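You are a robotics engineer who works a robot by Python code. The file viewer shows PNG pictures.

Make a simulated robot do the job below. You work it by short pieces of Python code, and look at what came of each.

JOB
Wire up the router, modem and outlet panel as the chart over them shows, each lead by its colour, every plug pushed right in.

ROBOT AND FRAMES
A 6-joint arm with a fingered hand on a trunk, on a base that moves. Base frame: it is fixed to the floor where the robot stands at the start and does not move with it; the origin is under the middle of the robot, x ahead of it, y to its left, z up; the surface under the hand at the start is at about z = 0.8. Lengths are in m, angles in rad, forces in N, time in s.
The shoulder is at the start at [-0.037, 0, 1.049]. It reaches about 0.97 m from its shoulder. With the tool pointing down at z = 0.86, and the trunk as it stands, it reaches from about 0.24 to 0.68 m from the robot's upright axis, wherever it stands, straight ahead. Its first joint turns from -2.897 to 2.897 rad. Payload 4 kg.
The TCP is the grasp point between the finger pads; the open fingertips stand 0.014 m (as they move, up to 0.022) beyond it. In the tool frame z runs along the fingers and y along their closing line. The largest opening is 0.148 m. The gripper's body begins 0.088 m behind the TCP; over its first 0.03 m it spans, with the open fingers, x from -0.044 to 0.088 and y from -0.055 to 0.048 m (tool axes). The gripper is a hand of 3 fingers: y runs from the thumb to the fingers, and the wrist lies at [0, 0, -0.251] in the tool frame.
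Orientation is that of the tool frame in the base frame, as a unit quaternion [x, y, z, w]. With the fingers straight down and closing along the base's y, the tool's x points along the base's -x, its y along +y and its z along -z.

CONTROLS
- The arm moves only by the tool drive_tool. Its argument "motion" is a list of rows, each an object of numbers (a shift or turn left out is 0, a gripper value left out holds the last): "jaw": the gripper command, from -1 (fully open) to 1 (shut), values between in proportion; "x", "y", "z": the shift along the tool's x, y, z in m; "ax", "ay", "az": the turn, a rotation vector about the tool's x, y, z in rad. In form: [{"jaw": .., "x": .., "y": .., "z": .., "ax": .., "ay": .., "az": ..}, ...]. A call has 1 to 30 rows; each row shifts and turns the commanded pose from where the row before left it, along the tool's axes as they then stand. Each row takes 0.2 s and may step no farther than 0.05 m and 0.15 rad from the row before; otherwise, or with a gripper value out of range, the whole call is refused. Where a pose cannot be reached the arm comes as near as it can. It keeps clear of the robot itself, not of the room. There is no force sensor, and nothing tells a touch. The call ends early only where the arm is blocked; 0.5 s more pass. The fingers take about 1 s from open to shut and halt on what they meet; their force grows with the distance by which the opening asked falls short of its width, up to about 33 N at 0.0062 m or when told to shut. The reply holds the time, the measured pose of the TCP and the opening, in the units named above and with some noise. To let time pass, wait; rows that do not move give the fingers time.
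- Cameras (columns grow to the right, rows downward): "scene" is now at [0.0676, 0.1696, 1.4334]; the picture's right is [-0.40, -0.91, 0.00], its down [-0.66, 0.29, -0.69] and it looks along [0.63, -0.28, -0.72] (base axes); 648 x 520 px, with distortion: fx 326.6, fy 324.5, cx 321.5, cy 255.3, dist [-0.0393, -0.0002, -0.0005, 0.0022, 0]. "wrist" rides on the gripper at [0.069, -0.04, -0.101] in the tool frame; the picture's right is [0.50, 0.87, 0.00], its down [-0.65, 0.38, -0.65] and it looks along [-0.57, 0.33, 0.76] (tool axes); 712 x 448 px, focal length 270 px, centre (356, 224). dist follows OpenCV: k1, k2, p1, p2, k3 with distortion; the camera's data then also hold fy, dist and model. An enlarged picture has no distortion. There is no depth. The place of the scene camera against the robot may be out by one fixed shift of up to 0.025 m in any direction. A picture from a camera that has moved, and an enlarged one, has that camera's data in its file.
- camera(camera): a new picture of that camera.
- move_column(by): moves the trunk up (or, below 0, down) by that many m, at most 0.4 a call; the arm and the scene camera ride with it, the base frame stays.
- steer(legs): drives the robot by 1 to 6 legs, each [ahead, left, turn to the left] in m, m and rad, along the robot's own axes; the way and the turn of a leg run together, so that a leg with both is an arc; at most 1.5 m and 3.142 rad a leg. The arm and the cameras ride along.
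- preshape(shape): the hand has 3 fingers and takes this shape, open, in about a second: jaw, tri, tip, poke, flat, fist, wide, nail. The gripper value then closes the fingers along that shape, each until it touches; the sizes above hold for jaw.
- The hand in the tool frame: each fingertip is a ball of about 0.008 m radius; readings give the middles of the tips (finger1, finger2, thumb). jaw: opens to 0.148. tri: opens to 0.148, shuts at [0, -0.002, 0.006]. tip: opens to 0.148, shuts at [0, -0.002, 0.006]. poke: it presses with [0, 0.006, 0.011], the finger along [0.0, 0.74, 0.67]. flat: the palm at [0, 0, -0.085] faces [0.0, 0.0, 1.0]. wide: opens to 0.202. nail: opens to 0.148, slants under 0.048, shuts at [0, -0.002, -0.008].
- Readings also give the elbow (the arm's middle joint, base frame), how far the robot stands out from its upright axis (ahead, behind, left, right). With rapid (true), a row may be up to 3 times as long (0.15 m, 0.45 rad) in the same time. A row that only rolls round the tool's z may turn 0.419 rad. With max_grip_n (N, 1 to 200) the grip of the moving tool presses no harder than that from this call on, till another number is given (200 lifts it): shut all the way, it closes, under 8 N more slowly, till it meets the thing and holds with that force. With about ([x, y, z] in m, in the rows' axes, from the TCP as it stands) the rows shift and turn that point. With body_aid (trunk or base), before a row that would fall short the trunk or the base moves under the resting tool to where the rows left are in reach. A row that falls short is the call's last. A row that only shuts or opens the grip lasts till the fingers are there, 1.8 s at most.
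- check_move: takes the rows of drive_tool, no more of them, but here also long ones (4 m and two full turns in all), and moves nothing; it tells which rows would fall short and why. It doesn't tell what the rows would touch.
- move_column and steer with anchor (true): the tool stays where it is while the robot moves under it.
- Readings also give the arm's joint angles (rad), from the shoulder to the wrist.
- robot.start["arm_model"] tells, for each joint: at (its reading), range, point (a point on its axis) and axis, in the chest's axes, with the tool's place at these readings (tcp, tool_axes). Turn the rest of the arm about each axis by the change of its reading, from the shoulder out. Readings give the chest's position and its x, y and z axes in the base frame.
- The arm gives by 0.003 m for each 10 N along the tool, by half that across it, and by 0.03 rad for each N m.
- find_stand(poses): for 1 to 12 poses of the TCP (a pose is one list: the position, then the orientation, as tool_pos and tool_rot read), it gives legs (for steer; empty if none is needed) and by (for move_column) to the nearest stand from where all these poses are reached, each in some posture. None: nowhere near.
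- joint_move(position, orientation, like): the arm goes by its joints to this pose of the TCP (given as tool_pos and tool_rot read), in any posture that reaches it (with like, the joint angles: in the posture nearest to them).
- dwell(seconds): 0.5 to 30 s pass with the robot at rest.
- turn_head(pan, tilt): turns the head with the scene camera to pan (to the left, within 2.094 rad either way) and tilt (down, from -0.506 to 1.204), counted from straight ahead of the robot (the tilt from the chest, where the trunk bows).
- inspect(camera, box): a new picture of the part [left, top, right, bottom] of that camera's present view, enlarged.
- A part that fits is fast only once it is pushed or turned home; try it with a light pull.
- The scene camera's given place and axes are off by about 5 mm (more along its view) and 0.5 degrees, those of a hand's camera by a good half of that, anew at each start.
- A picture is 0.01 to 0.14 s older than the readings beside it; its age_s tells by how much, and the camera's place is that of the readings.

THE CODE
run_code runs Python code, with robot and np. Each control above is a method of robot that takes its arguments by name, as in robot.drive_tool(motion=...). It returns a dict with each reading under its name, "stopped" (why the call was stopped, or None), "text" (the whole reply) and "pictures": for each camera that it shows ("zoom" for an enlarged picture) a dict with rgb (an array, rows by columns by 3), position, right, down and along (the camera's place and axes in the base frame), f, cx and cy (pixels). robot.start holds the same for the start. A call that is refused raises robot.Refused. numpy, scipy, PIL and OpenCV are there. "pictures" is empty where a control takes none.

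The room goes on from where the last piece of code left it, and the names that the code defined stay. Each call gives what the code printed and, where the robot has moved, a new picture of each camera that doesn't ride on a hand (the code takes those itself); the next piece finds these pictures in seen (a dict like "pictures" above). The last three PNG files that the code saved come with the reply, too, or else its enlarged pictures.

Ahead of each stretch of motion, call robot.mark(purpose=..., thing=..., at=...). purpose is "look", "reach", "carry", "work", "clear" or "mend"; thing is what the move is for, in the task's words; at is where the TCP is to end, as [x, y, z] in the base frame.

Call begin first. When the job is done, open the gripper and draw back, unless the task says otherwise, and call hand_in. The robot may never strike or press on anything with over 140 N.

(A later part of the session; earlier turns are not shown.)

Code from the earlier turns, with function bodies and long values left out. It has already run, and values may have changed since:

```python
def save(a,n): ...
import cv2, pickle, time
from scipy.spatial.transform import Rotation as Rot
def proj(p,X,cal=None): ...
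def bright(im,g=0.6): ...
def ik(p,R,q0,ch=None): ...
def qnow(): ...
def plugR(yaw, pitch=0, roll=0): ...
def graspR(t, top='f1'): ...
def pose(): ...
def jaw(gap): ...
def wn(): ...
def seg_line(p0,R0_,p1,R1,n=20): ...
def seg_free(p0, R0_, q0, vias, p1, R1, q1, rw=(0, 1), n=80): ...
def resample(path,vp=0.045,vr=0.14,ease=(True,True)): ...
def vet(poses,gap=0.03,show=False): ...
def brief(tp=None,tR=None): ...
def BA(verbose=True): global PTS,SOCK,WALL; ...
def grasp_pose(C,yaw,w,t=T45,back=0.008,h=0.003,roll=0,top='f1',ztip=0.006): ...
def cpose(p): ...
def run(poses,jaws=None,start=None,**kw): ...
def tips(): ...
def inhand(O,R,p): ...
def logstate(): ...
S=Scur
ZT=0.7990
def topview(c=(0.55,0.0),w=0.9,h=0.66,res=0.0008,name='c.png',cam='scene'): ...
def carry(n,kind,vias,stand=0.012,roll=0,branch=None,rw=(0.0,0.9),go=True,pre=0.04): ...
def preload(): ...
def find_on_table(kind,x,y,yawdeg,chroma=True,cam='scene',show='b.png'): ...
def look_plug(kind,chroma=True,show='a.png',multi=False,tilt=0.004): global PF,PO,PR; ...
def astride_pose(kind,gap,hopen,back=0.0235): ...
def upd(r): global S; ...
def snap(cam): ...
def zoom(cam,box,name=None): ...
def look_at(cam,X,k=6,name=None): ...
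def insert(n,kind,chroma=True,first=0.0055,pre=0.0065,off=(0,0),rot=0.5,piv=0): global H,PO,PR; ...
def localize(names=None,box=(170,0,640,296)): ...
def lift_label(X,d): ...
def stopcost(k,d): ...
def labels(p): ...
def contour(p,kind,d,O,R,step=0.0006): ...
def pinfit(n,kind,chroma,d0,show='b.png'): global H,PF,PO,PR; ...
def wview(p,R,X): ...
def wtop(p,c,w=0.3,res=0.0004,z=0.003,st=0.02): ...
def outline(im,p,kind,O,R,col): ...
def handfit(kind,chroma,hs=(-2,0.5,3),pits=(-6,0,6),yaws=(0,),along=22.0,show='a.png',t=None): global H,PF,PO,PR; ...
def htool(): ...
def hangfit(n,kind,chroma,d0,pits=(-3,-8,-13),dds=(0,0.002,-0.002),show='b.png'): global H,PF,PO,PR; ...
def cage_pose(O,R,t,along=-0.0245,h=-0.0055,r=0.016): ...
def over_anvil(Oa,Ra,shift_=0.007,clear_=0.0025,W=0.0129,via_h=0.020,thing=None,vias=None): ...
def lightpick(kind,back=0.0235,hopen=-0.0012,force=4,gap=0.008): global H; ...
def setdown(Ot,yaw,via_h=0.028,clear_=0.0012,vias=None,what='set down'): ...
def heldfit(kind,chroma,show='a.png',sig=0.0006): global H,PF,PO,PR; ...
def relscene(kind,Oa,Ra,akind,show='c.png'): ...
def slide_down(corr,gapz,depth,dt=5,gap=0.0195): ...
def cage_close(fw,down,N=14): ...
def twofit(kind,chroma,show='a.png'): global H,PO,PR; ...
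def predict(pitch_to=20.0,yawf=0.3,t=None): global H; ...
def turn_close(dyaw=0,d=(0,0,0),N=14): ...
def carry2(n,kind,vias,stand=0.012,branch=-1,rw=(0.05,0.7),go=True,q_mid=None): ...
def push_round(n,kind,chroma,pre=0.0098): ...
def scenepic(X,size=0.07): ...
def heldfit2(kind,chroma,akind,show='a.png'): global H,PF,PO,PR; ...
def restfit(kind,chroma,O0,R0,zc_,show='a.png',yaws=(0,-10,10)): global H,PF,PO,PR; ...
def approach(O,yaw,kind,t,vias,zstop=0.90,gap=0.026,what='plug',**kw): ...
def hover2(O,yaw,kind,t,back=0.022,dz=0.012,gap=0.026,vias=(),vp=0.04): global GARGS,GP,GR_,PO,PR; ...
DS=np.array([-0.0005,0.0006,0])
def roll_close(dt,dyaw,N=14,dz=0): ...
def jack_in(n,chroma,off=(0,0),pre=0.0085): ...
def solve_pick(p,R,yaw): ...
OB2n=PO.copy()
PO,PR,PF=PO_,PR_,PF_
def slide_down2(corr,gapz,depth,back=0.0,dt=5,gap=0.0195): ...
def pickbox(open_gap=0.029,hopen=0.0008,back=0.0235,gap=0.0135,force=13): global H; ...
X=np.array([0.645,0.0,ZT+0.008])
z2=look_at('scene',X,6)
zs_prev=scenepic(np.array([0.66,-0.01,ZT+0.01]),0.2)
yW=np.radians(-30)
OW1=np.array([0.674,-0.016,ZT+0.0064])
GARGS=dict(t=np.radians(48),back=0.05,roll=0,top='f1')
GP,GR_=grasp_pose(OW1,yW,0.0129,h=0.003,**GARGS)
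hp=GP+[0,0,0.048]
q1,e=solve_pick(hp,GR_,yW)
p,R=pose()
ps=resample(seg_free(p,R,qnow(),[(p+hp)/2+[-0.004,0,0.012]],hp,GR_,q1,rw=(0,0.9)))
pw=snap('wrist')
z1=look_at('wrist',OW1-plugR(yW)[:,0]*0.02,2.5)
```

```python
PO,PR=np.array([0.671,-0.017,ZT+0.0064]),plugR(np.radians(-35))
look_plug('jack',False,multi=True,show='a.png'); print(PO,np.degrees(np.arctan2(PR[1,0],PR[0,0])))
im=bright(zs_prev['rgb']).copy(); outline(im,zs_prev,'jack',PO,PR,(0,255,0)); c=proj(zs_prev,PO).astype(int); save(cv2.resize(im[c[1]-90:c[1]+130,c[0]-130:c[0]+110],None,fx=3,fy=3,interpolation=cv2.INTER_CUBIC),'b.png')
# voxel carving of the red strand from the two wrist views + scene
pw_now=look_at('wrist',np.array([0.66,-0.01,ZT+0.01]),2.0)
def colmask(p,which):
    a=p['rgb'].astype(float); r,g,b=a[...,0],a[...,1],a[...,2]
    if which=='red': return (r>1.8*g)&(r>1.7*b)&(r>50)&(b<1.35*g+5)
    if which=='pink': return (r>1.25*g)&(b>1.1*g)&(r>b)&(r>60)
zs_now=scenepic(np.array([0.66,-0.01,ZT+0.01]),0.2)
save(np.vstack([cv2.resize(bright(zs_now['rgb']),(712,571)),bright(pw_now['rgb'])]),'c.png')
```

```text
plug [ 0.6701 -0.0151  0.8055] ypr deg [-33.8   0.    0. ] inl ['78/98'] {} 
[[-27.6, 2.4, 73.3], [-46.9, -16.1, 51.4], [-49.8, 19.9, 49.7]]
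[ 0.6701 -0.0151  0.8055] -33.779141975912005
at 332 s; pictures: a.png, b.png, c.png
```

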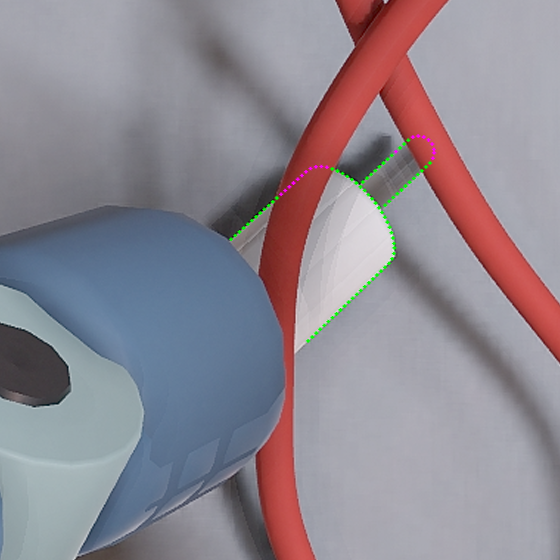

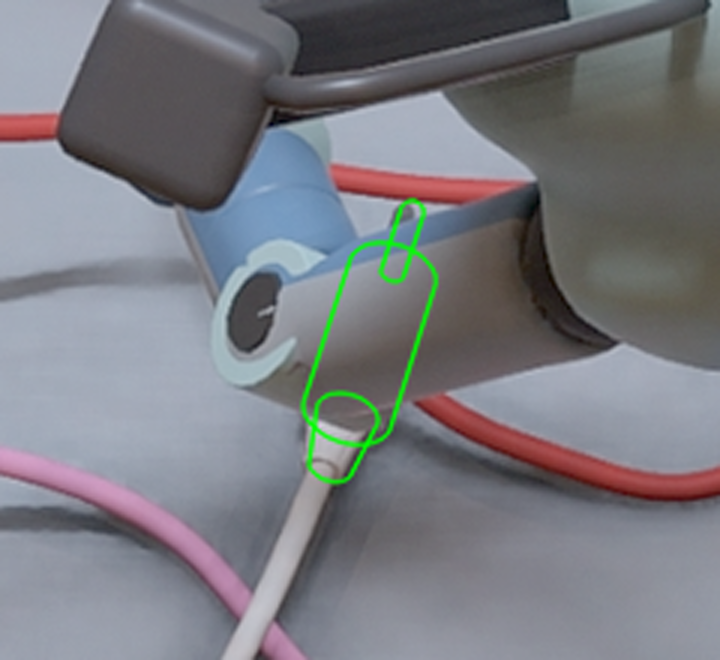

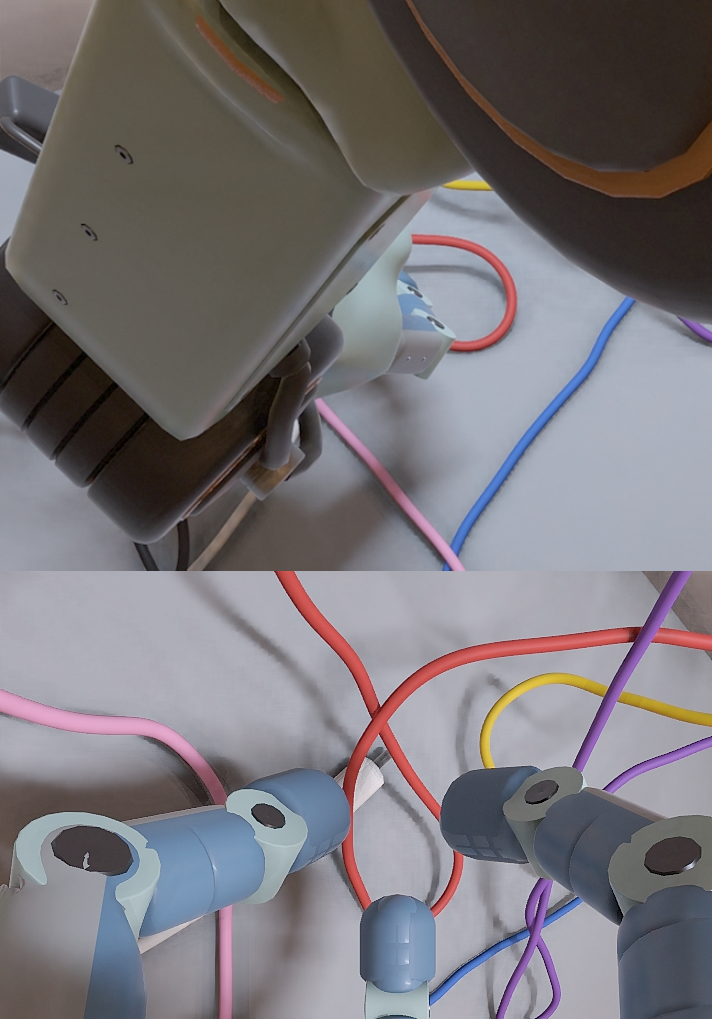

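```python
GARGS['t']=np.radians(50)
pA,RA=astride_pose('jack',0.026,0.0042,back=0.0385); st=cpose(PF); print(pA,st[0])
ps=seg_line(*st,pA,RA,4)[1:]; ps=[ps[0],ps[2],(pA+[0,0,0.004],RA),ps[3]]; vet(ps,0.026)
robot.mark(purpose='reach',thing='white lead, second plug, from behind the red strand',at=pA.tolist())
run(ps,start=st); print(tips(),preload())
look_plug('jack',False,multi=False,show='a.png'); print(PO)
z1=look_at('wrist',PO-PR[:,0]*0.025,1.8); save(cv2.resize(bright(z1['rgb'],0.8),None,fx=1.5,fy=1.5,interpolation=cv2.INTER_CUBIC),'b.png')
```

```text
[0.639  0.0057 0.8212] [0.6333 0.0122 0.8672]
rows 4 maxdq 0.07 ikerr 0.0000 limit 0.62 q_end [-0.24  0.63  1.9   1.22 -0.68  0.49] {'table': (0.003, 'tip', 3), 'wall': (0.178, 'cam', 3), 'right': (0.386, 'tip', 3), 'low': (0.133, 'cam', 3), 'up': (0.155, 'cam', 0)}
t 333.5 pos [0.6392 0.0039 0.8202] gap 0.027 q [-0.23  0.63  1.91  1.22 -0.67  0.5 ] stopped None | err mm [ 0.2 -1.8 -1. ] rot [ 0.0036  0.0016 -0.0081]
(array([0.0207, 0.0204, 0.0202]), [0.0059, 0.0052, 0.0048]) [-0.0005  0.0004 -0.0015]
plug [ 0.6696 -0.0149  0.8052] ypr deg [-36.  -0.   0.] inl ['100/152'] {} 
[[-17.7, -3.1, 27.2], [-37.2, -20.5, 4.6], [-38.8, 15.3, 4.7]]
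[ 0.6696 -0.0149  0.8052]
at 333 s; pictures: scene, a.png, b.png
```

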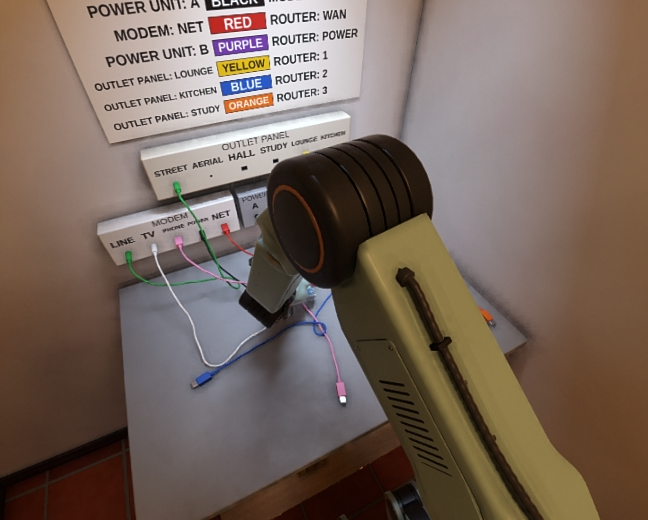

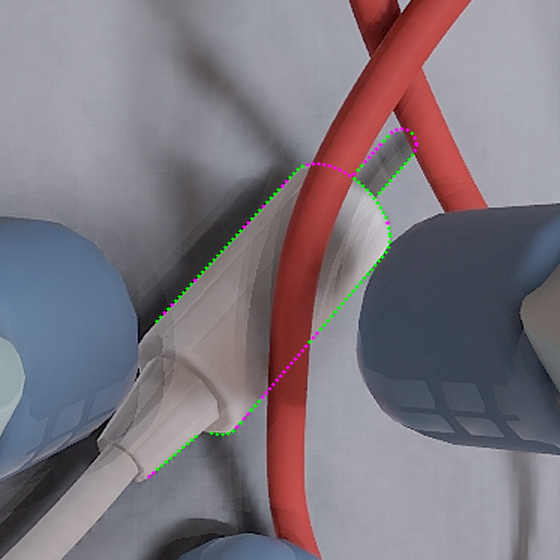

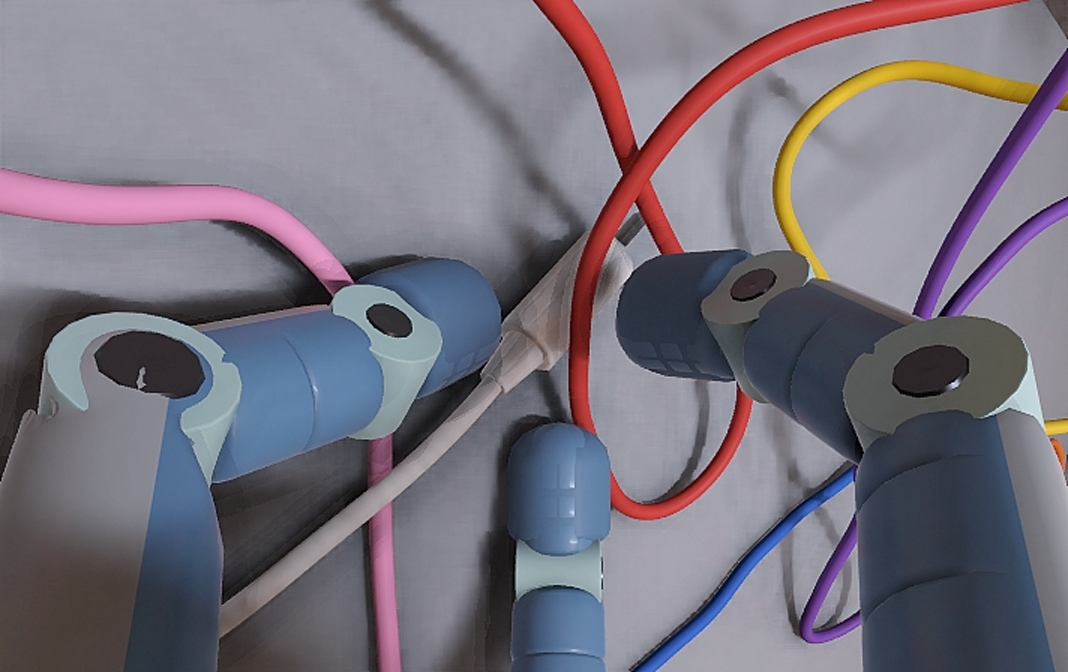

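```python
p1,R1=astride_pose('jack',0.026,0.0006,back=0.0225); st=cpose(PF); d=p1-st[0]
ps=[(st[0]+d*[0.25,0.25,0.9],st[1]),(st[0]+d*[0.7,0.7,1],R1),(p1,R1)]
run(ps,start=st); print(tips(),preload())
look_plug('jack',False,multi=False,show='a.png'); print(PO)
z1=look_at('wrist',PO-PR[:,0]*0.02,1.8); save(cv2.resize(bright(z1['rgb'],0.8),None,fx=1.5,fy=1.5,interpolation=cv2.INTER_CUBIC),'b.png')
```

```text
t 334.5 pos [ 0.6499 -0.0017  0.8188] gap 0.026 q [-0.22  0.66  1.85  1.28 -0.68  0.44] stopped None | err mm [-2.3  0.6  1.5] rot [ 0.0002 -0.0019  0.0056]
(array([0.0207, 0.0204, 0.0175]), [0.0059, 0.0065, 0.0046]) [ 0.0021 -0.0001 -0.0027]
plug [ 0.6698 -0.0137  0.8053] ypr deg [-37.1   0.    0. ] inl ['114/146'] {} 
[[-5.6, -1.4, 26.0], [-24.1, -18.8, 2.5], [-26.1, 14.3, 4.0]]
[ 0.6698 -0.0137  0.8053]
at 334 s; pictures: scene, a.png, b.png
```

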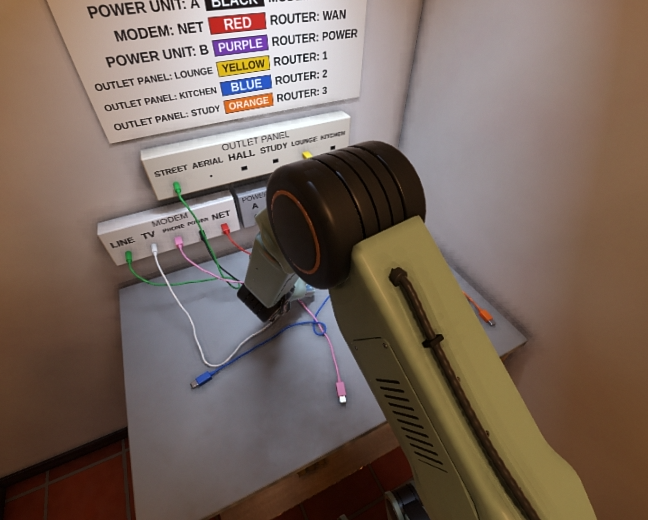

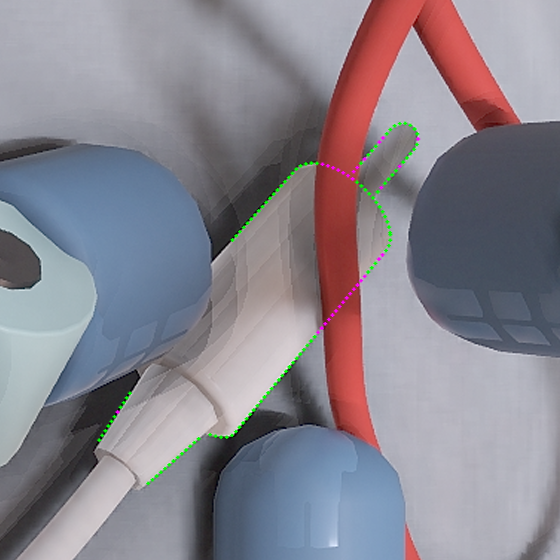

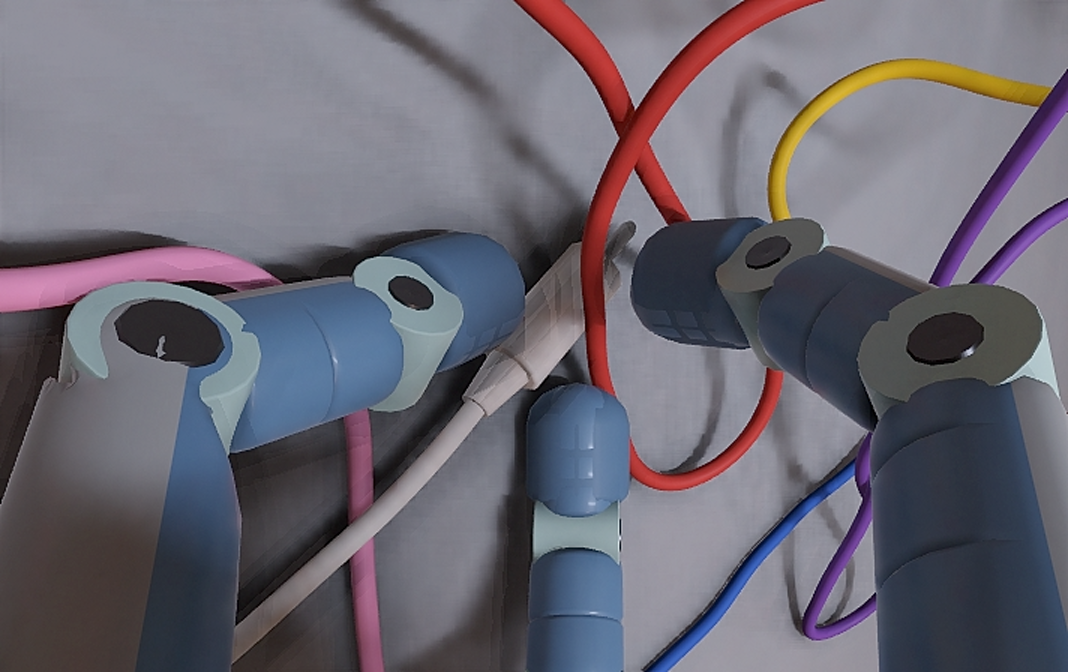

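```python
upd(robot.drive_tool(motion=[{'jaw':jaw(0.011)},{}],max_grip_n=3.5)); brief(); print(tips(),preload())
look_plug('jack',False,tilt=0.02); H=inhand(PO,PR,PF); print(htool())
z1=look_at('wrist',PO-PR[:,0]*0.02,1.8); save(cv2.resize(bright(z1['rgb'],0.8),None,fx=1.5,fy=1.5,interpolation=cv2.INTER_CUBIC),'b.png')
zb=scenepic(OB2n,0.1); save(bright(zb['rgb']),'c.png')
```

```text
t 335.4 pos [ 0.6518 -0.0018  0.8175] gap 0.0188 q [-0.22  0.66  1.85  1.27 -0.68  0.45] stopped None
(array([0.0128, 0.0141, 0.0139]), [0.0038, 0.0053, 0.0036]) [-0.0004  0.0001 -0.0017]
plug [ 0.67   -0.0141  0.8054] ypr deg [-35.7   0.3   0. ] inl ['58/97'] {} 
[[-11.2, 0.6, 18.3], [-22.2, -12.5, 2.7], [-23.9, 12.3, 3.3]]
[-22.12   0.21   1.75]
at 335 s; pictures: scene, a.png, b.png, c.png
```

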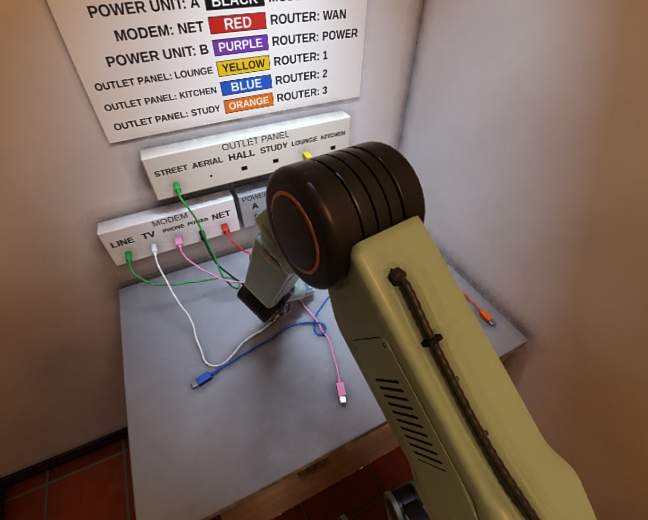

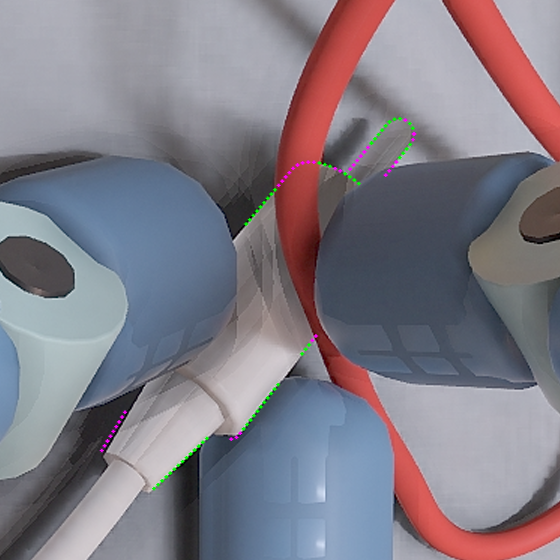

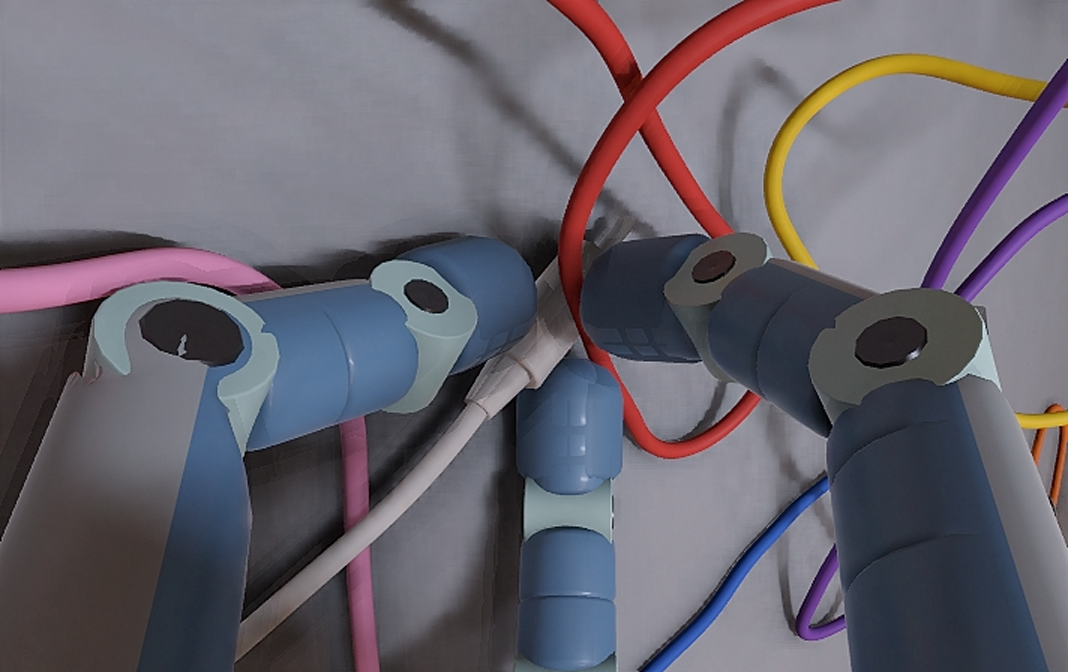

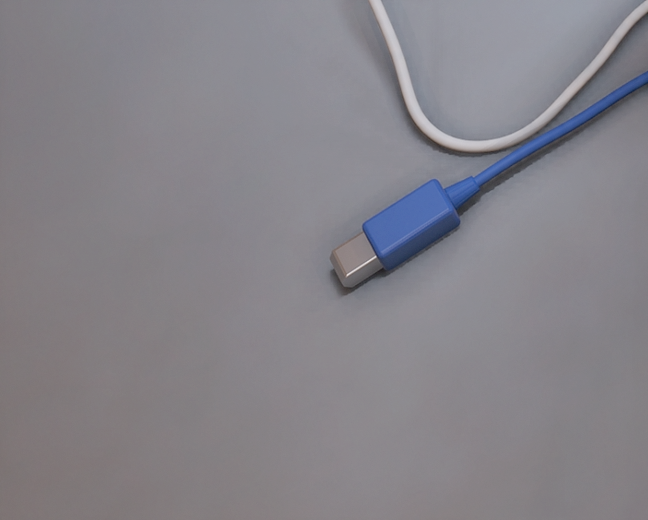

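```python
OBa,yBa=None,None
PO_,PR_,PF_=PO.copy(),PR.copy(),PF
OBa,yBa=find_on_table('box',OB2n[0],OB2n[1],95,True,show=None); OBa=OBa+DS; print(OBa,np.degrees(yBa))
PO,PR,PF=PO_,PR_,PF_
cp,cR=cpose(PF); pl=plugR(WALL[4])@preload(); u=np.array([-0.92,0.39,0])
ps=[(cp+u*0.004+[0,0,0.006],cR),(cp+u*0.022+[0,0,0.011],cR),(cp+u*0.046+[0,0,0.016],cR)]
robot.mark(purpose='carry',thing='white lead, draw the plug out from under the red strand',at=ps[-1][0].tolist())
run(ps,start=(cp+pl,cR)); print(tips())
heldfit('jack',False); z1=look_at('wrist',PO,1.6); save(cv2.resize(bright(z1['rgb'],0.8),None,fx=1.5,fy=1.5,interpolation=cv2.INTER_CUBIC),'b.png')
```

```text
plug [0.4733 0.2788 0.8053] ypr deg [105.6  -0.   -0. ] inl ['157/216'] {} 
[0.4728 0.2794 0.8053] 105.63302471883094
t 336.5 pos [0.6102 0.0167 0.8335] gap 0.0171 q [-0.28  0.58  1.99  1.27 -0.72  0.51] stopped None | err mm [ 0.5 -0.3  1.1] rot [-0.0014  0.0011  0.0028]
(array([0.0128, 0.0141, 0.0143]), [0.0038, 0.0053, 0.0048])
plug [0.6295 0.0024 0.8192] ypr deg [-38.5   5.4  -0.2] inl ['61/88'] {} 
[[-14.3, 1.2, 20.5], [-23.2, -12.4, 4.1], [-25.4, 12.6, 3.5]] [-23.65   0.26   3.04]
at 336 s; pictures: scene, a.png, b.png
```

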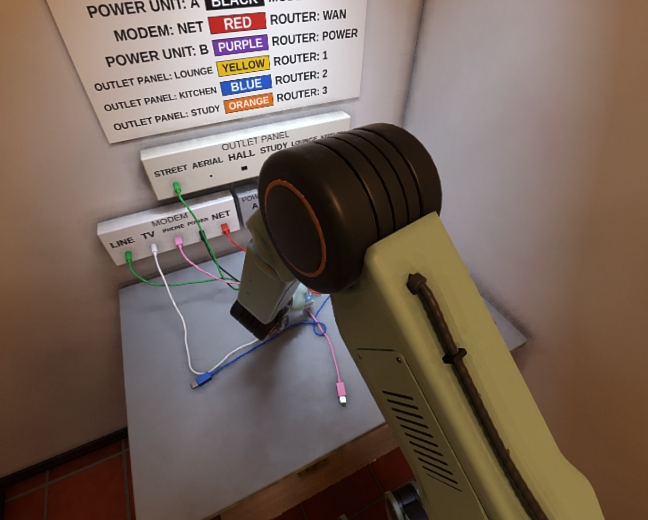

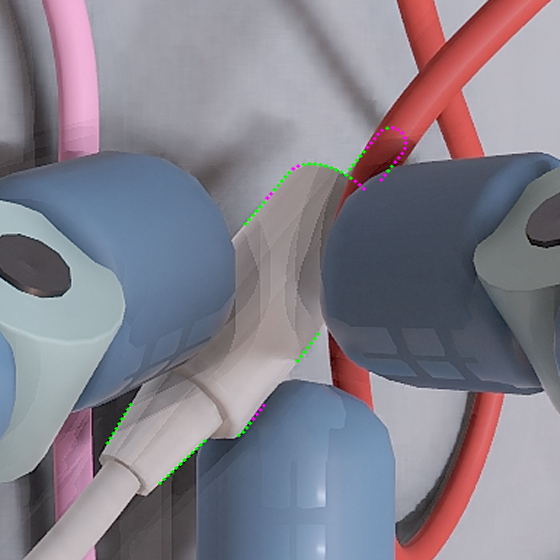

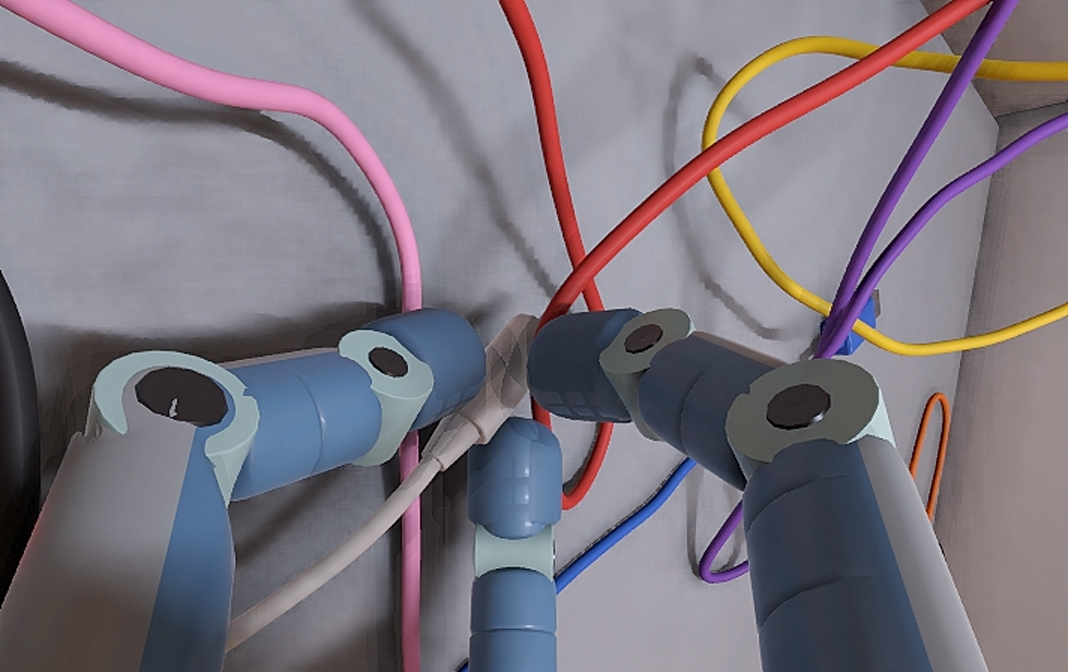

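```python
PO_,PR_,PF_=PO.copy(),PR.copy(),PF
OK2,yK2=find_on_table('box',0.337,0.024,165,True,show='c.png'); OK2=OK2+DS; RK2=plugR(yK2); print(OK2,np.degrees(yK2))
PO,PR,PF=PO_,PR_,PF_
ya=yK2+np.pi/2-2*np.pi; Rg_=plugR(ya); Og=OK2-RK2[:,0]*0.0138+Rg_[:,0]*0.0078; print(Og,np.degrees(ya))
Rp=graspR(GARGS['t']).T; c=H[0]-H[1][:,0]*0.0237; Rn=Rp@plugR(np.radians(-2),np.radians(2)); Hn=(c+Rn[:,0]*0.0237,Rn)
Rt=Rg_@Hn[1].T; pt=Og+[0,0,0.0127+0.004]-Rt@Hn[0]; cp,cR=cpose(PF)
q1,e=solve_pick(pt,Rt,ya)
vi=[cp+[-0.04,0.015,0.008],[0.50,0.055,0.852],[0.41,0.06,0.85],pt+[0.008,0.006,0.008]]
ps=resample(seg_free(cp,cR,qnow(),vi,pt,Rt,q1,rw=(0.1,0.95)),vp=0.046,vr=0.145); vet(ps,0.014)
for a,b in ps: print(np.round(a,3),np.round(b[:,2],2))
```

```text
plug [0.3382 0.0245 0.8053] ypr deg [165.   0.  -0.] inl ['98/181'] {} 
[0.3377 0.0251 0.8053] 165.01284408838458
[0.349  0.014  0.8053] -104.98715591161542
rows 12 maxdq 0.16 ikerr 0.0000 limit 0.44 q_end [-0.54  0.6   2.01  2.42 -1.24  0.82] {'table': (0.018, 'tip', 11), 'wall': (0.214, 'cam', 0), 'right': (0.408, 'tip', 0), 'low': (0.169, 'cam', 0), 'up': (0.19, 'cam', 0)}
[0.598 0.022 0.837] [ 0.62 -0.44 -0.65]
[0.571 0.032 0.842] [ 0.6  -0.45 -0.66]
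[0.536 0.046 0.848] [ 0.55 -0.51 -0.67]
[0.509 0.054 0.852] [ 0.49 -0.56 -0.67]
[0.486 0.056 0.852] [ 0.42 -0.61 -0.67]
[0.462 0.058 0.852] [ 0.34 -0.66 -0.67]
[0.44  0.059 0.851] [ 0.25 -0.7  -0.67]
[0.418 0.06  0.85 ] [ 0.15 -0.73 -0.67]
[0.397 0.058 0.849] [ 0.04 -0.75 -0.66]
[0.376 0.05  0.846] [-0.07 -0.76 -0.65]
[0.363 0.043 0.842] [-0.15 -0.76 -0.63]
[0.355 0.037 0.834] [-0.18 -0.77 -0.62]
at 336 s; pictures: c.png
```

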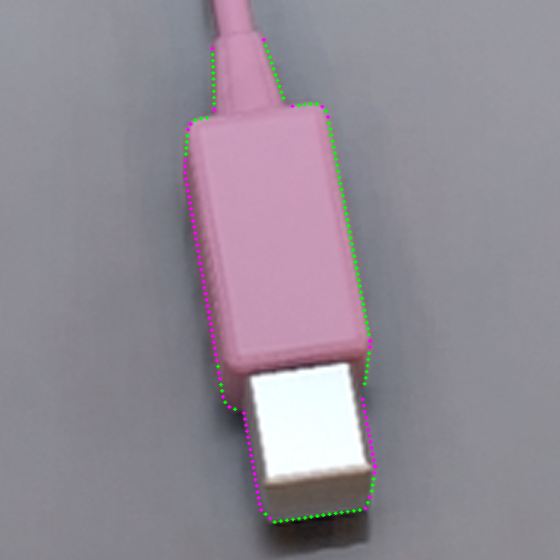

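```python
vi=[cp+[-0.04,0.008,0.008],[0.50,0.043,0.856],[0.41,0.055,0.852],pt+[0.008,0.006,0.008]]
ps=resample(seg_free(cp,cR,qnow(),vi,pt,Rt,q1,rw=(0.05,0.98)),vp=0.046,vr=0.145); vet(ps,0.014)
robot.mark(purpose='carry',thing='white lead, rest the plug to close three fingers round it',at=pt.tolist())
run(ps,start=(cp+plugR(WALL[4])@preload()*0.5,cR)); print(tips()); H=Hn
heldfit('jack',False); print('vs rest',np.round((PO-Og)@Rg_*1000,1),np.round((PO-PR[:,0]*0.022-Og)@Rg_*1000,1),preload())
def showboth(p,name,k=1):
    im=bright(p['rgb']).copy(); outline(im,p,'box',OK2,RK2,(255,255,0)); outline(im,p,'jack',PO,PR,(0,255,0))
    if k>1:
        c=proj(p,PO).astype(int); im=cv2.resize(im[max(c[1]-130,0):c[1]+130,max(c[0]-150,0):c[0]+150],None,fx=k,fy=k,interpolation=cv2.INTER_CUBIC)
    save(im,name)
showboth(scenepic(Og,0.09),'c.png',3); showboth(look_at('wrist',PO,2.5),'b.png')
```

```text
rows 11 maxdq 0.16 ikerr 0.0000 limit 0.44 q_end [-0.54  0.6   2.01  2.42 -1.24  0.82] {'table': (0.018, 'tip', 10), 'wall': (0.215, 'cam', 0), 'right': (0.406, 'tip', 0), 'low': (0.17, 'cam', 0), 'up': (0.191, 'cam', 0)}
t 339.0 pos [0.3532 0.0362 0.8349] gap 0.0161 q [-0.54  0.59  2.02  2.42 -1.24  0.83] stopped None | err mm [-2.3 -0.9  0.8] rot [-0.0021  0.0011  0.0025]
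(array([0.0109, 0.0131, 0.0143]), [0.0044, 0.0048, 0.0048])
plug [0.3487 0.013  0.8225] ypr deg [-102.9   -0.6    0.1] inl ['70/86'] {} 
[[-14.3, 0.2, 19.1], [-24.1, -11.5, 6.0], [-25.2, 12.9, 4.6]] [-24.08   0.56   4.11]
vs rest [ 1.1 -0.1 17.2] [-20.9  -0.9  17. ] [ 0.0015 -0.0004 -0.0009]
at 339 s; pictures: scene, a.png, c.png, b.png
```

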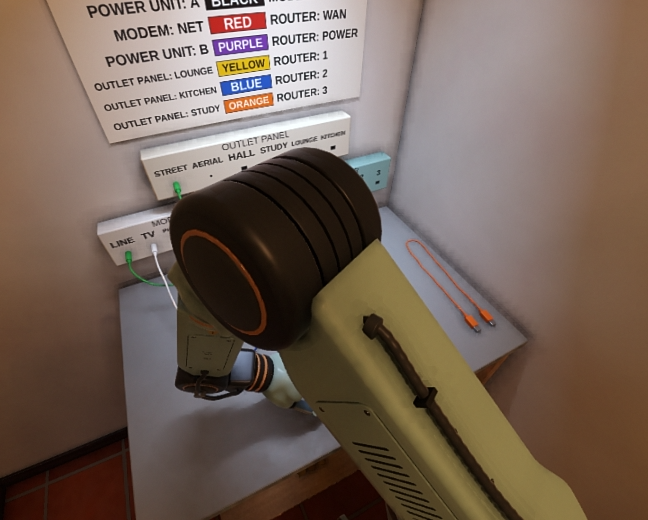

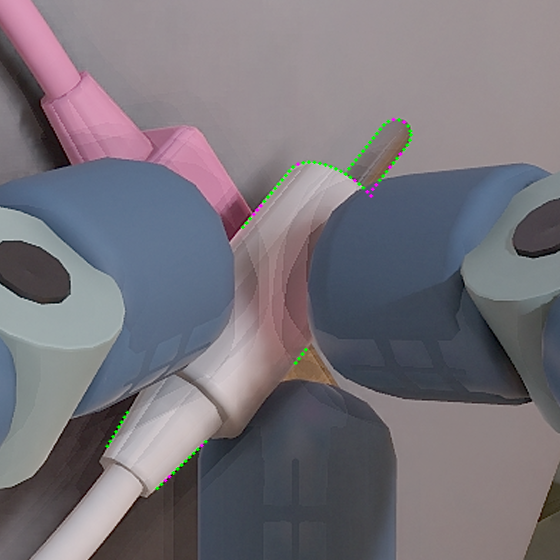

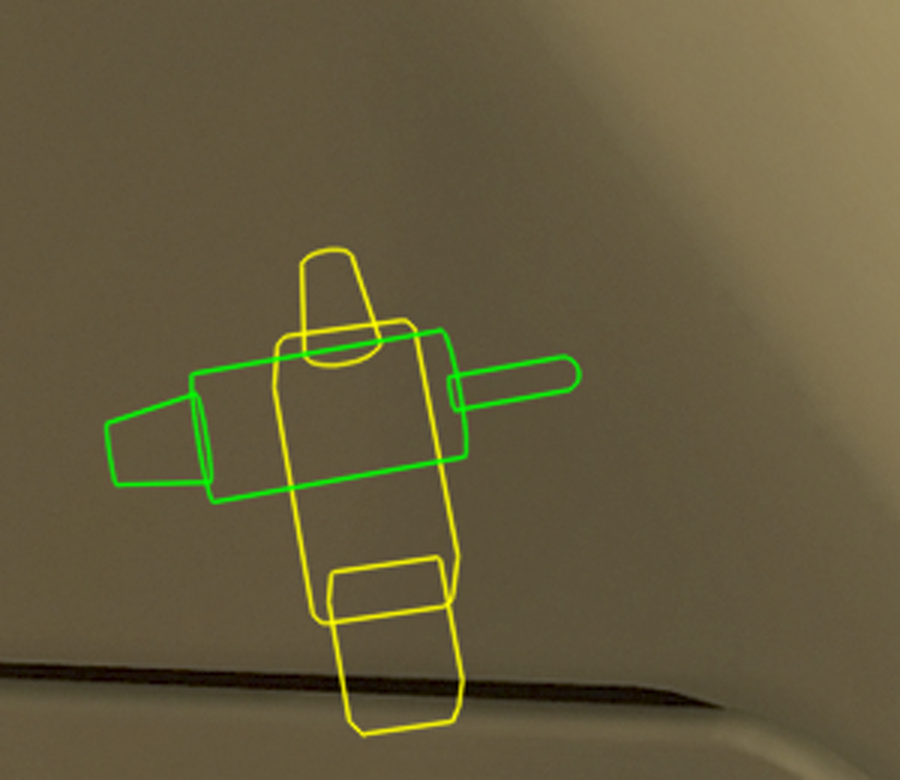

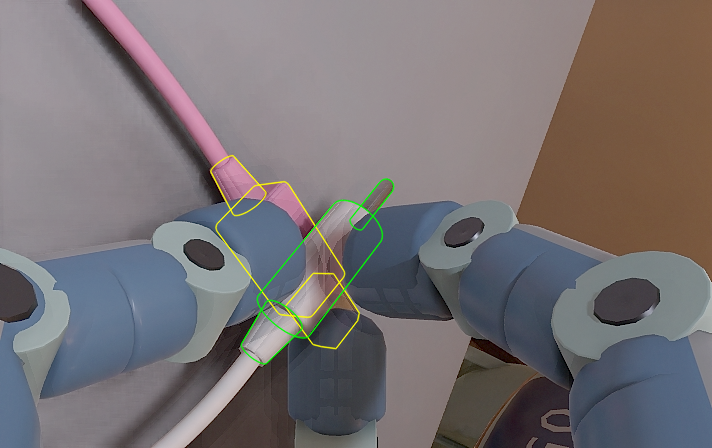

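```python
O0_,R0_=PO.copy(),PR.copy()
d0=slide_down2((0.0,0.0),0.0044,0.0096,back=0.0,dt=1,gap=0.019)
restfit('jack',False,np.r_[(O0_+d0)[:2],ZT+0.019],plugR(np.radians(-103)),ZT+0.019); print((PO-Og)@Rg_*1000); showboth(look_at('wrist',PO,2.5),'b.png')
```

```text
t 340.0 pos [0.353  0.0361 0.8222] gap 0.0193 q [-0.54  0.64  2.    2.41 -1.24  0.85] stopped None | err mm [-0.2 -0.2  1.3] rot [-0.0026  0.0032 -0.0015]
(array([0.0161, 0.014 , 0.0162]), [0.0052, 0.005, 0.0051]) [-0.0002  0.0004 -0.001 ]
plug [0.3433 0.01   0.8184] ypr deg [-107.1   -0.3    0. ] inl ['100/113'] {} 
[[-13.8, 1.6, 14.6], [-26.5, -12.3, -3.1], [-29.3, 14.3, -4.7]]
[ 5.3485 -4.4937 13.1838]
at 340 s; pictures: scene, a.png, b.png
```

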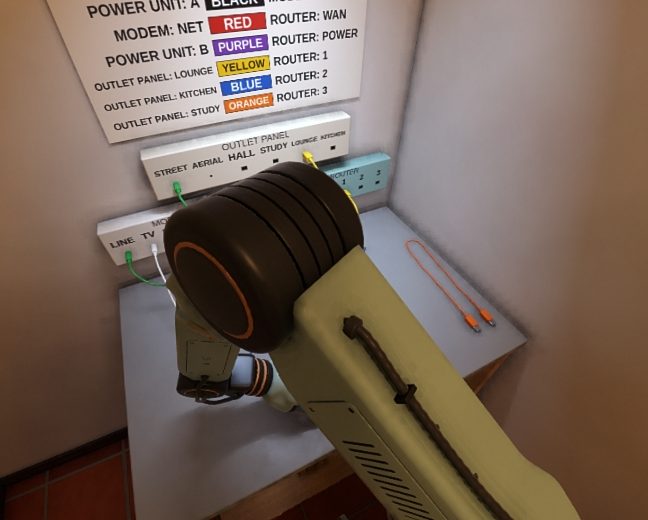

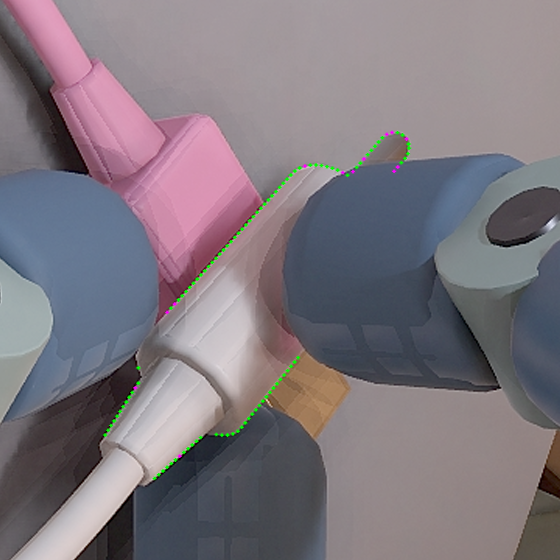

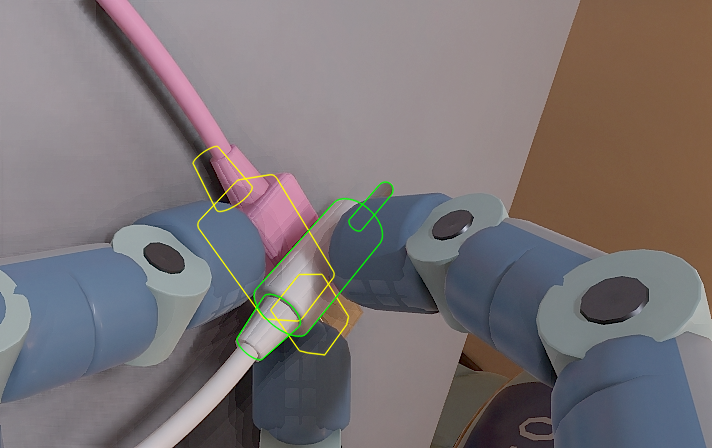

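```python
roll_close(9,-4,dz=0.0005)
handfit('jack',False,hs=(-7,-4.5,-2),pits=(-8,-2,4,10),along=24.0); print(PO,np.round(Rot.from_matrix(PR).as_euler('ZYX',degrees=True),1)); showboth(look_at('wrist',PO,2.5),'b.png')
```

```text
rows 2 maxdq 0.09 ikerr 0.0000 limit 0.42 q_end [-0.53  0.76  1.88  2.44 -1.41  0.86] {'table': (0.002, 'tip', 1), 'wall': (0.345, 'wrist', 1), 'right': (0.432, 'tip', 0), 'low': (0.3, 'wrist', 1), 'up': (0.314, 'wrist', 1)}
t 341.3 pos [0.3529 0.0369 0.8193] gap 0.0191 q [-0.54  0.76  1.88  2.44 -1.4   0.87] stopped None
(array([0.0161, 0.0136, 0.0146]), [0.0052, 0.0039, 0.0049]) [ 0.001  -0.0016 -0.0012]
plug [0.3451 0.0113 0.817 ] ypr deg [-111.2    0.2   -0.3] inl ['91/104'] {} 
tips in plug [[-15.8, 1.1, 12.7], [-26.5, -12.1, -6.5], [-27.8, 12.5, -7.9]] in-hand ypr [-4.1  2.2  0.2]
[0.3451 0.0113 0.817 ] [-111.2    0.2   -0.3]
at 341 s; pictures: scene, a.png, b.png
```

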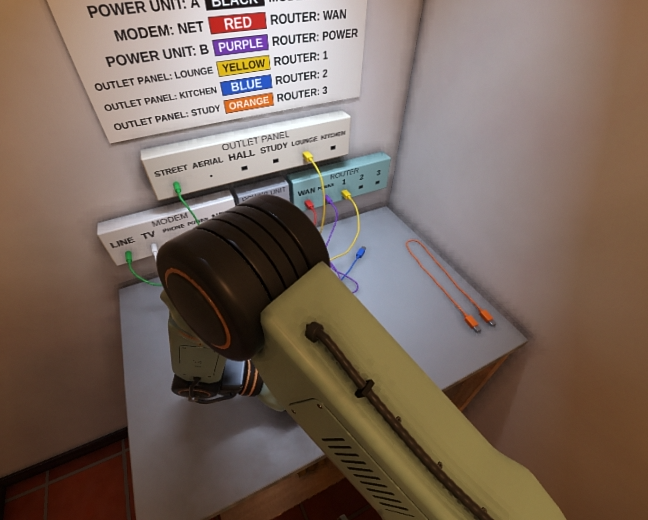

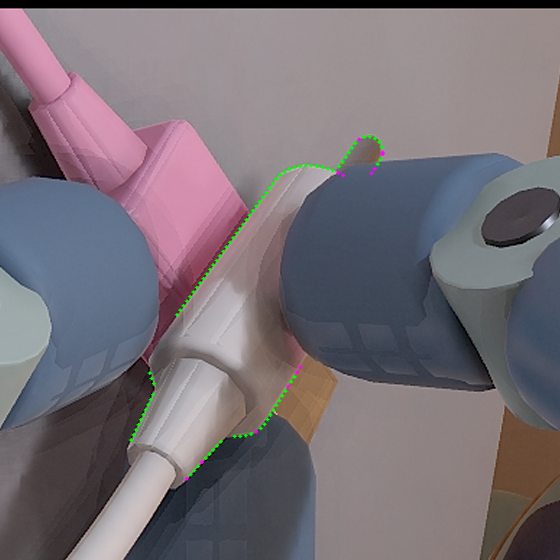

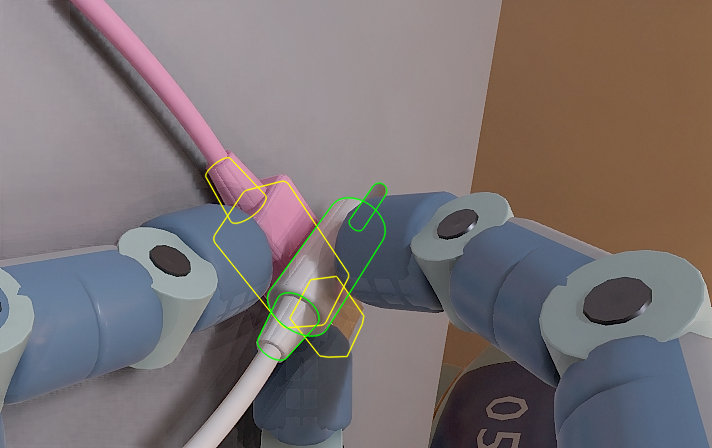

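```python
p,R=pose(); pl=plugR(WALL[4])@preload(); Pm=p+R@np.mean(S['fingertips'][1:],0); left=PR[:,1]*[1,1,0]; ps=[]
for dt,dz in ((3,0.0015),(5,0.0035),(5,0.011)):
    dR=Rot.from_rotvec(-left*np.radians(dt)).as_matrix(); ps.append((Pm+[0,0,dz]+dR@(p-Pm),dR@R))
robot.mark(purpose='carry',thing='white lead to AERIAL',at=(SOCK['AERIAL']-wn()*0.045).tolist())
run(ps,start=(p+pl*0.5,R)); GARGS['t']+=np.radians(5); print(tips(),np.degrees(GARGS['t']))
handfit('jack',False,hs=(-7,-4.5),pits=(0,6,12,18),along=25.0); print(PO,np.round(Rot.from_matrix(PR).as_euler('ZYX',degrees=True),1)); save(bright(snap('wrist')['rgb']),'b.png')
```

```text
t 342.4 pos [0.3531 0.0362 0.8294] gap 0.0137 q [-0.55  0.79  1.85  2.44 -1.49  0.86] stopped None | err mm [-0.1 -1.4 -0.8] rot [ 0.0028  0.0016 -0.0022]
(array([0.0126, 0.0107, 0.0119]), [0.0046, 0.0041, 0.0053]) 65.0
plug [0.3439 0.0112 0.8211] ypr deg [-112.4   11.6   -2.5] inl ['59/65'] {} 
tips in plug [[-22.2, 0.1, 12.4], [-25.3, -9.8, -4.7], [-26.0, 9.8, -6.3]] in-hand ypr [-4.9 13.6 -1.3]
[0.3439 0.0112 0.8211] [-112.4   11.6   -2.5]
at 342 s; pictures: scene, a.png, b.png
```

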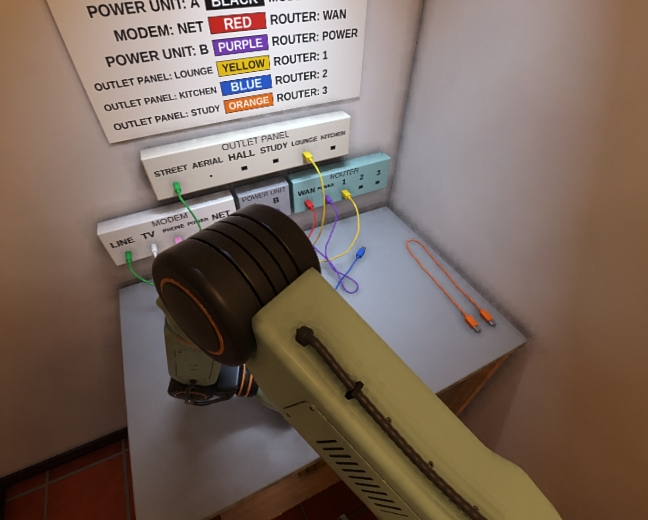

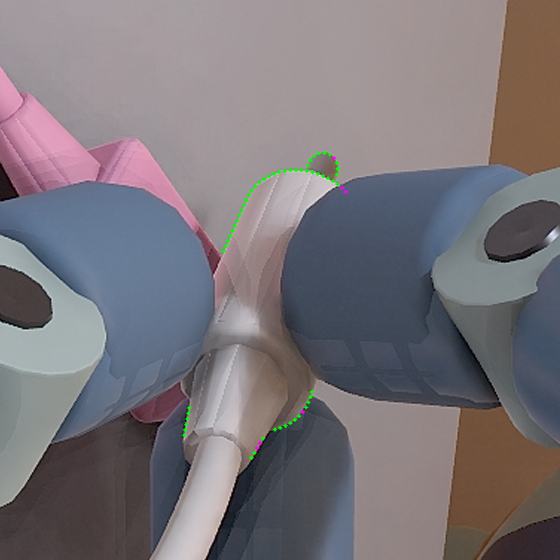

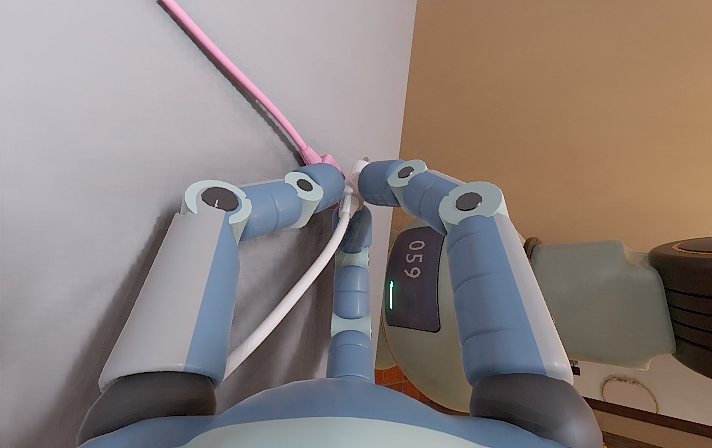

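```python
p,R=pose(); vi=[p+[0.015,0.012,0.05],[0.49,0.10,0.99],[0.63,0.128,1.06]]
ps=carry('AERIAL','jack',vi,stand=0.008,branch=-1,rw=(0.08,0.88),pre=0.035,go=False)
q=qnow()
for a,b in ps:
    q,_=ik(a,b,q); print(np.round(a,3),np.round(b[:,2],2),'cam',np.round(a+b@[0.078,-0.045,-0.113],2),'wr',np.round(a-b[:,2]*0.251,2),np.round(q,2))
```

```text
rows 20 maxdq 0.19 ikerr 0.0000 limit 0.21 q_end [-0.21  0.39  1.84  0.12 -0.64  0.93] {'table': (0.028, 'tip', 0), 'wall': (0.079, 'tip', 19), 'right': (0.415, 'fore', 17), 'low': (0.069, 'tip', 19), 'up': (0.034, 'tip', 19)}
[0.356 0.039 0.844] [-0.27 -0.87 -0.41] cam [0.45 0.1  0.93] wr [0.42 0.26 0.95] [-0.55  0.74  1.86  2.44 -1.5   0.86]
[0.363 0.045 0.868] [-0.21 -0.87 -0.45] cam [0.46 0.1  0.96] wr [0.42 0.26 0.98] [-0.58  0.66  1.89  2.42 -1.49  0.86]
[0.371 0.05  0.885] [-0.08 -0.88 -0.47] cam [0.45 0.12 0.98] wr [0.39 0.27 1.  ] [-0.62  0.6   1.96  2.34 -1.46  0.86]
[0.381 0.056 0.9  ] [ 0.04 -0.88 -0.48] cam [0.45 0.13 1.  ] wr [0.37 0.28 1.02] [-0.66  0.54  2.02  2.25 -1.42  0.87]
[0.392 0.062 0.914] [ 0.17 -0.86 -0.49] cam [0.45 0.14 1.02] wr [0.35 0.28 1.04] [-0.7   0.48  2.07  2.16 -1.39  0.87]
[0.406 0.068 0.927] [ 0.3  -0.82 -0.49] cam [0.45 0.16 1.04] wr [0.33 0.27 1.05] [-0.72  0.43  2.13  2.05 -1.35  0.87]
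[0.421 0.075 0.94 ] [ 0.41 -0.77 -0.49] cam [0.45 0.16 1.05] wr [0.32 0.27 1.06] [-0.74  0.38  2.18  1.94 -1.31  0.87]
[0.438 0.082 0.953] [ 0.53 -0.7  -0.48] cam [0.45 0.17 1.07] wr [0.31 0.26 1.07] [-0.74  0.33  2.22  1.82 -1.27  0.88]
[0.455 0.089 0.966] [ 0.63 -0.62 -0.47] cam [0.45 0.18 1.08] wr [0.3  0.25 1.08] [-0.74  0.28  2.27  1.69 -1.22  0.88]
[0.474 0.095 0.979] [ 0.72 -0.54 -0.45] cam [0.45 0.18 1.09] wr [0.29 0.23 1.09] [-0.71  0.24  2.3   1.55 -1.17  0.89]
[0.494 0.101 0.992] [ 0.79 -0.44 -0.42] cam [0.46 0.19 1.1 ] wr [0.29 0.21 1.1 ] [-0.68  0.2   2.34  1.38 -1.11  0.89]
[0.515 0.107 1.006] [ 0.86 -0.34 -0.39] cam [0.46 0.19 1.12] wr [0.3  0.19 1.1 ] [-0.62  0.16  2.35  1.21 -1.04  0.9 ]
[0.539 0.113 1.021] [ 0.9  -0.24 -0.35] cam [0.48 0.19 1.13] wr [0.31 0.17 1.11] [-0.55  0.14  2.35  1.02 -0.98  0.9 ]
[0.566 0.118 1.035] [ 0.94 -0.14 -0.32] cam [0.49 0.19 1.13] wr [0.33 0.15 1.11] [-0.48  0.14  2.32  0.83 -0.9   0.91]
[0.594 0.124 1.048] [ 0.96 -0.05 -0.29] cam [0.51 0.19 1.14] wr [0.35 0.14 1.12] [-0.41  0.14  2.28  0.64 -0.83  0.91]
[0.624 0.127 1.058] [ 0.96  0.03 -0.26] cam [0.53 0.19 1.14] wr [0.38 0.12 1.12] [-0.34  0.17  2.21  0.45 -0.76  0.92]
[0.657 0.13  1.067] [ 0.96  0.1  -0.25] cam [0.55 0.19 1.14] wr [0.42 0.11 1.13] [-0.27  0.21  2.11  0.27 -0.7   0.92]
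[0.698 0.132 1.073] [ 0.96  0.15 -0.23] cam [0.59 0.19 1.14] wr [0.46 0.09 1.13] [-0.22  0.28  1.99  0.12 -0.64  0.93]
[0.727 0.134 1.07 ] [ 0.97  0.14 -0.2 ] cam [0.62 0.2  1.14] wr [0.48 0.1  1.12] [-0.22  0.35  1.89  0.12 -0.64  0.93]
[0.741 0.135 1.066] [ 0.97  0.14 -0.2 ] cam [0.63 0.2  1.13] wr [0.5  0.1  1.11] [-0.21  0.39  1.84  0.12 -0.64  0.93]
at 342 s; pictures: none, as the robot has not moved
```

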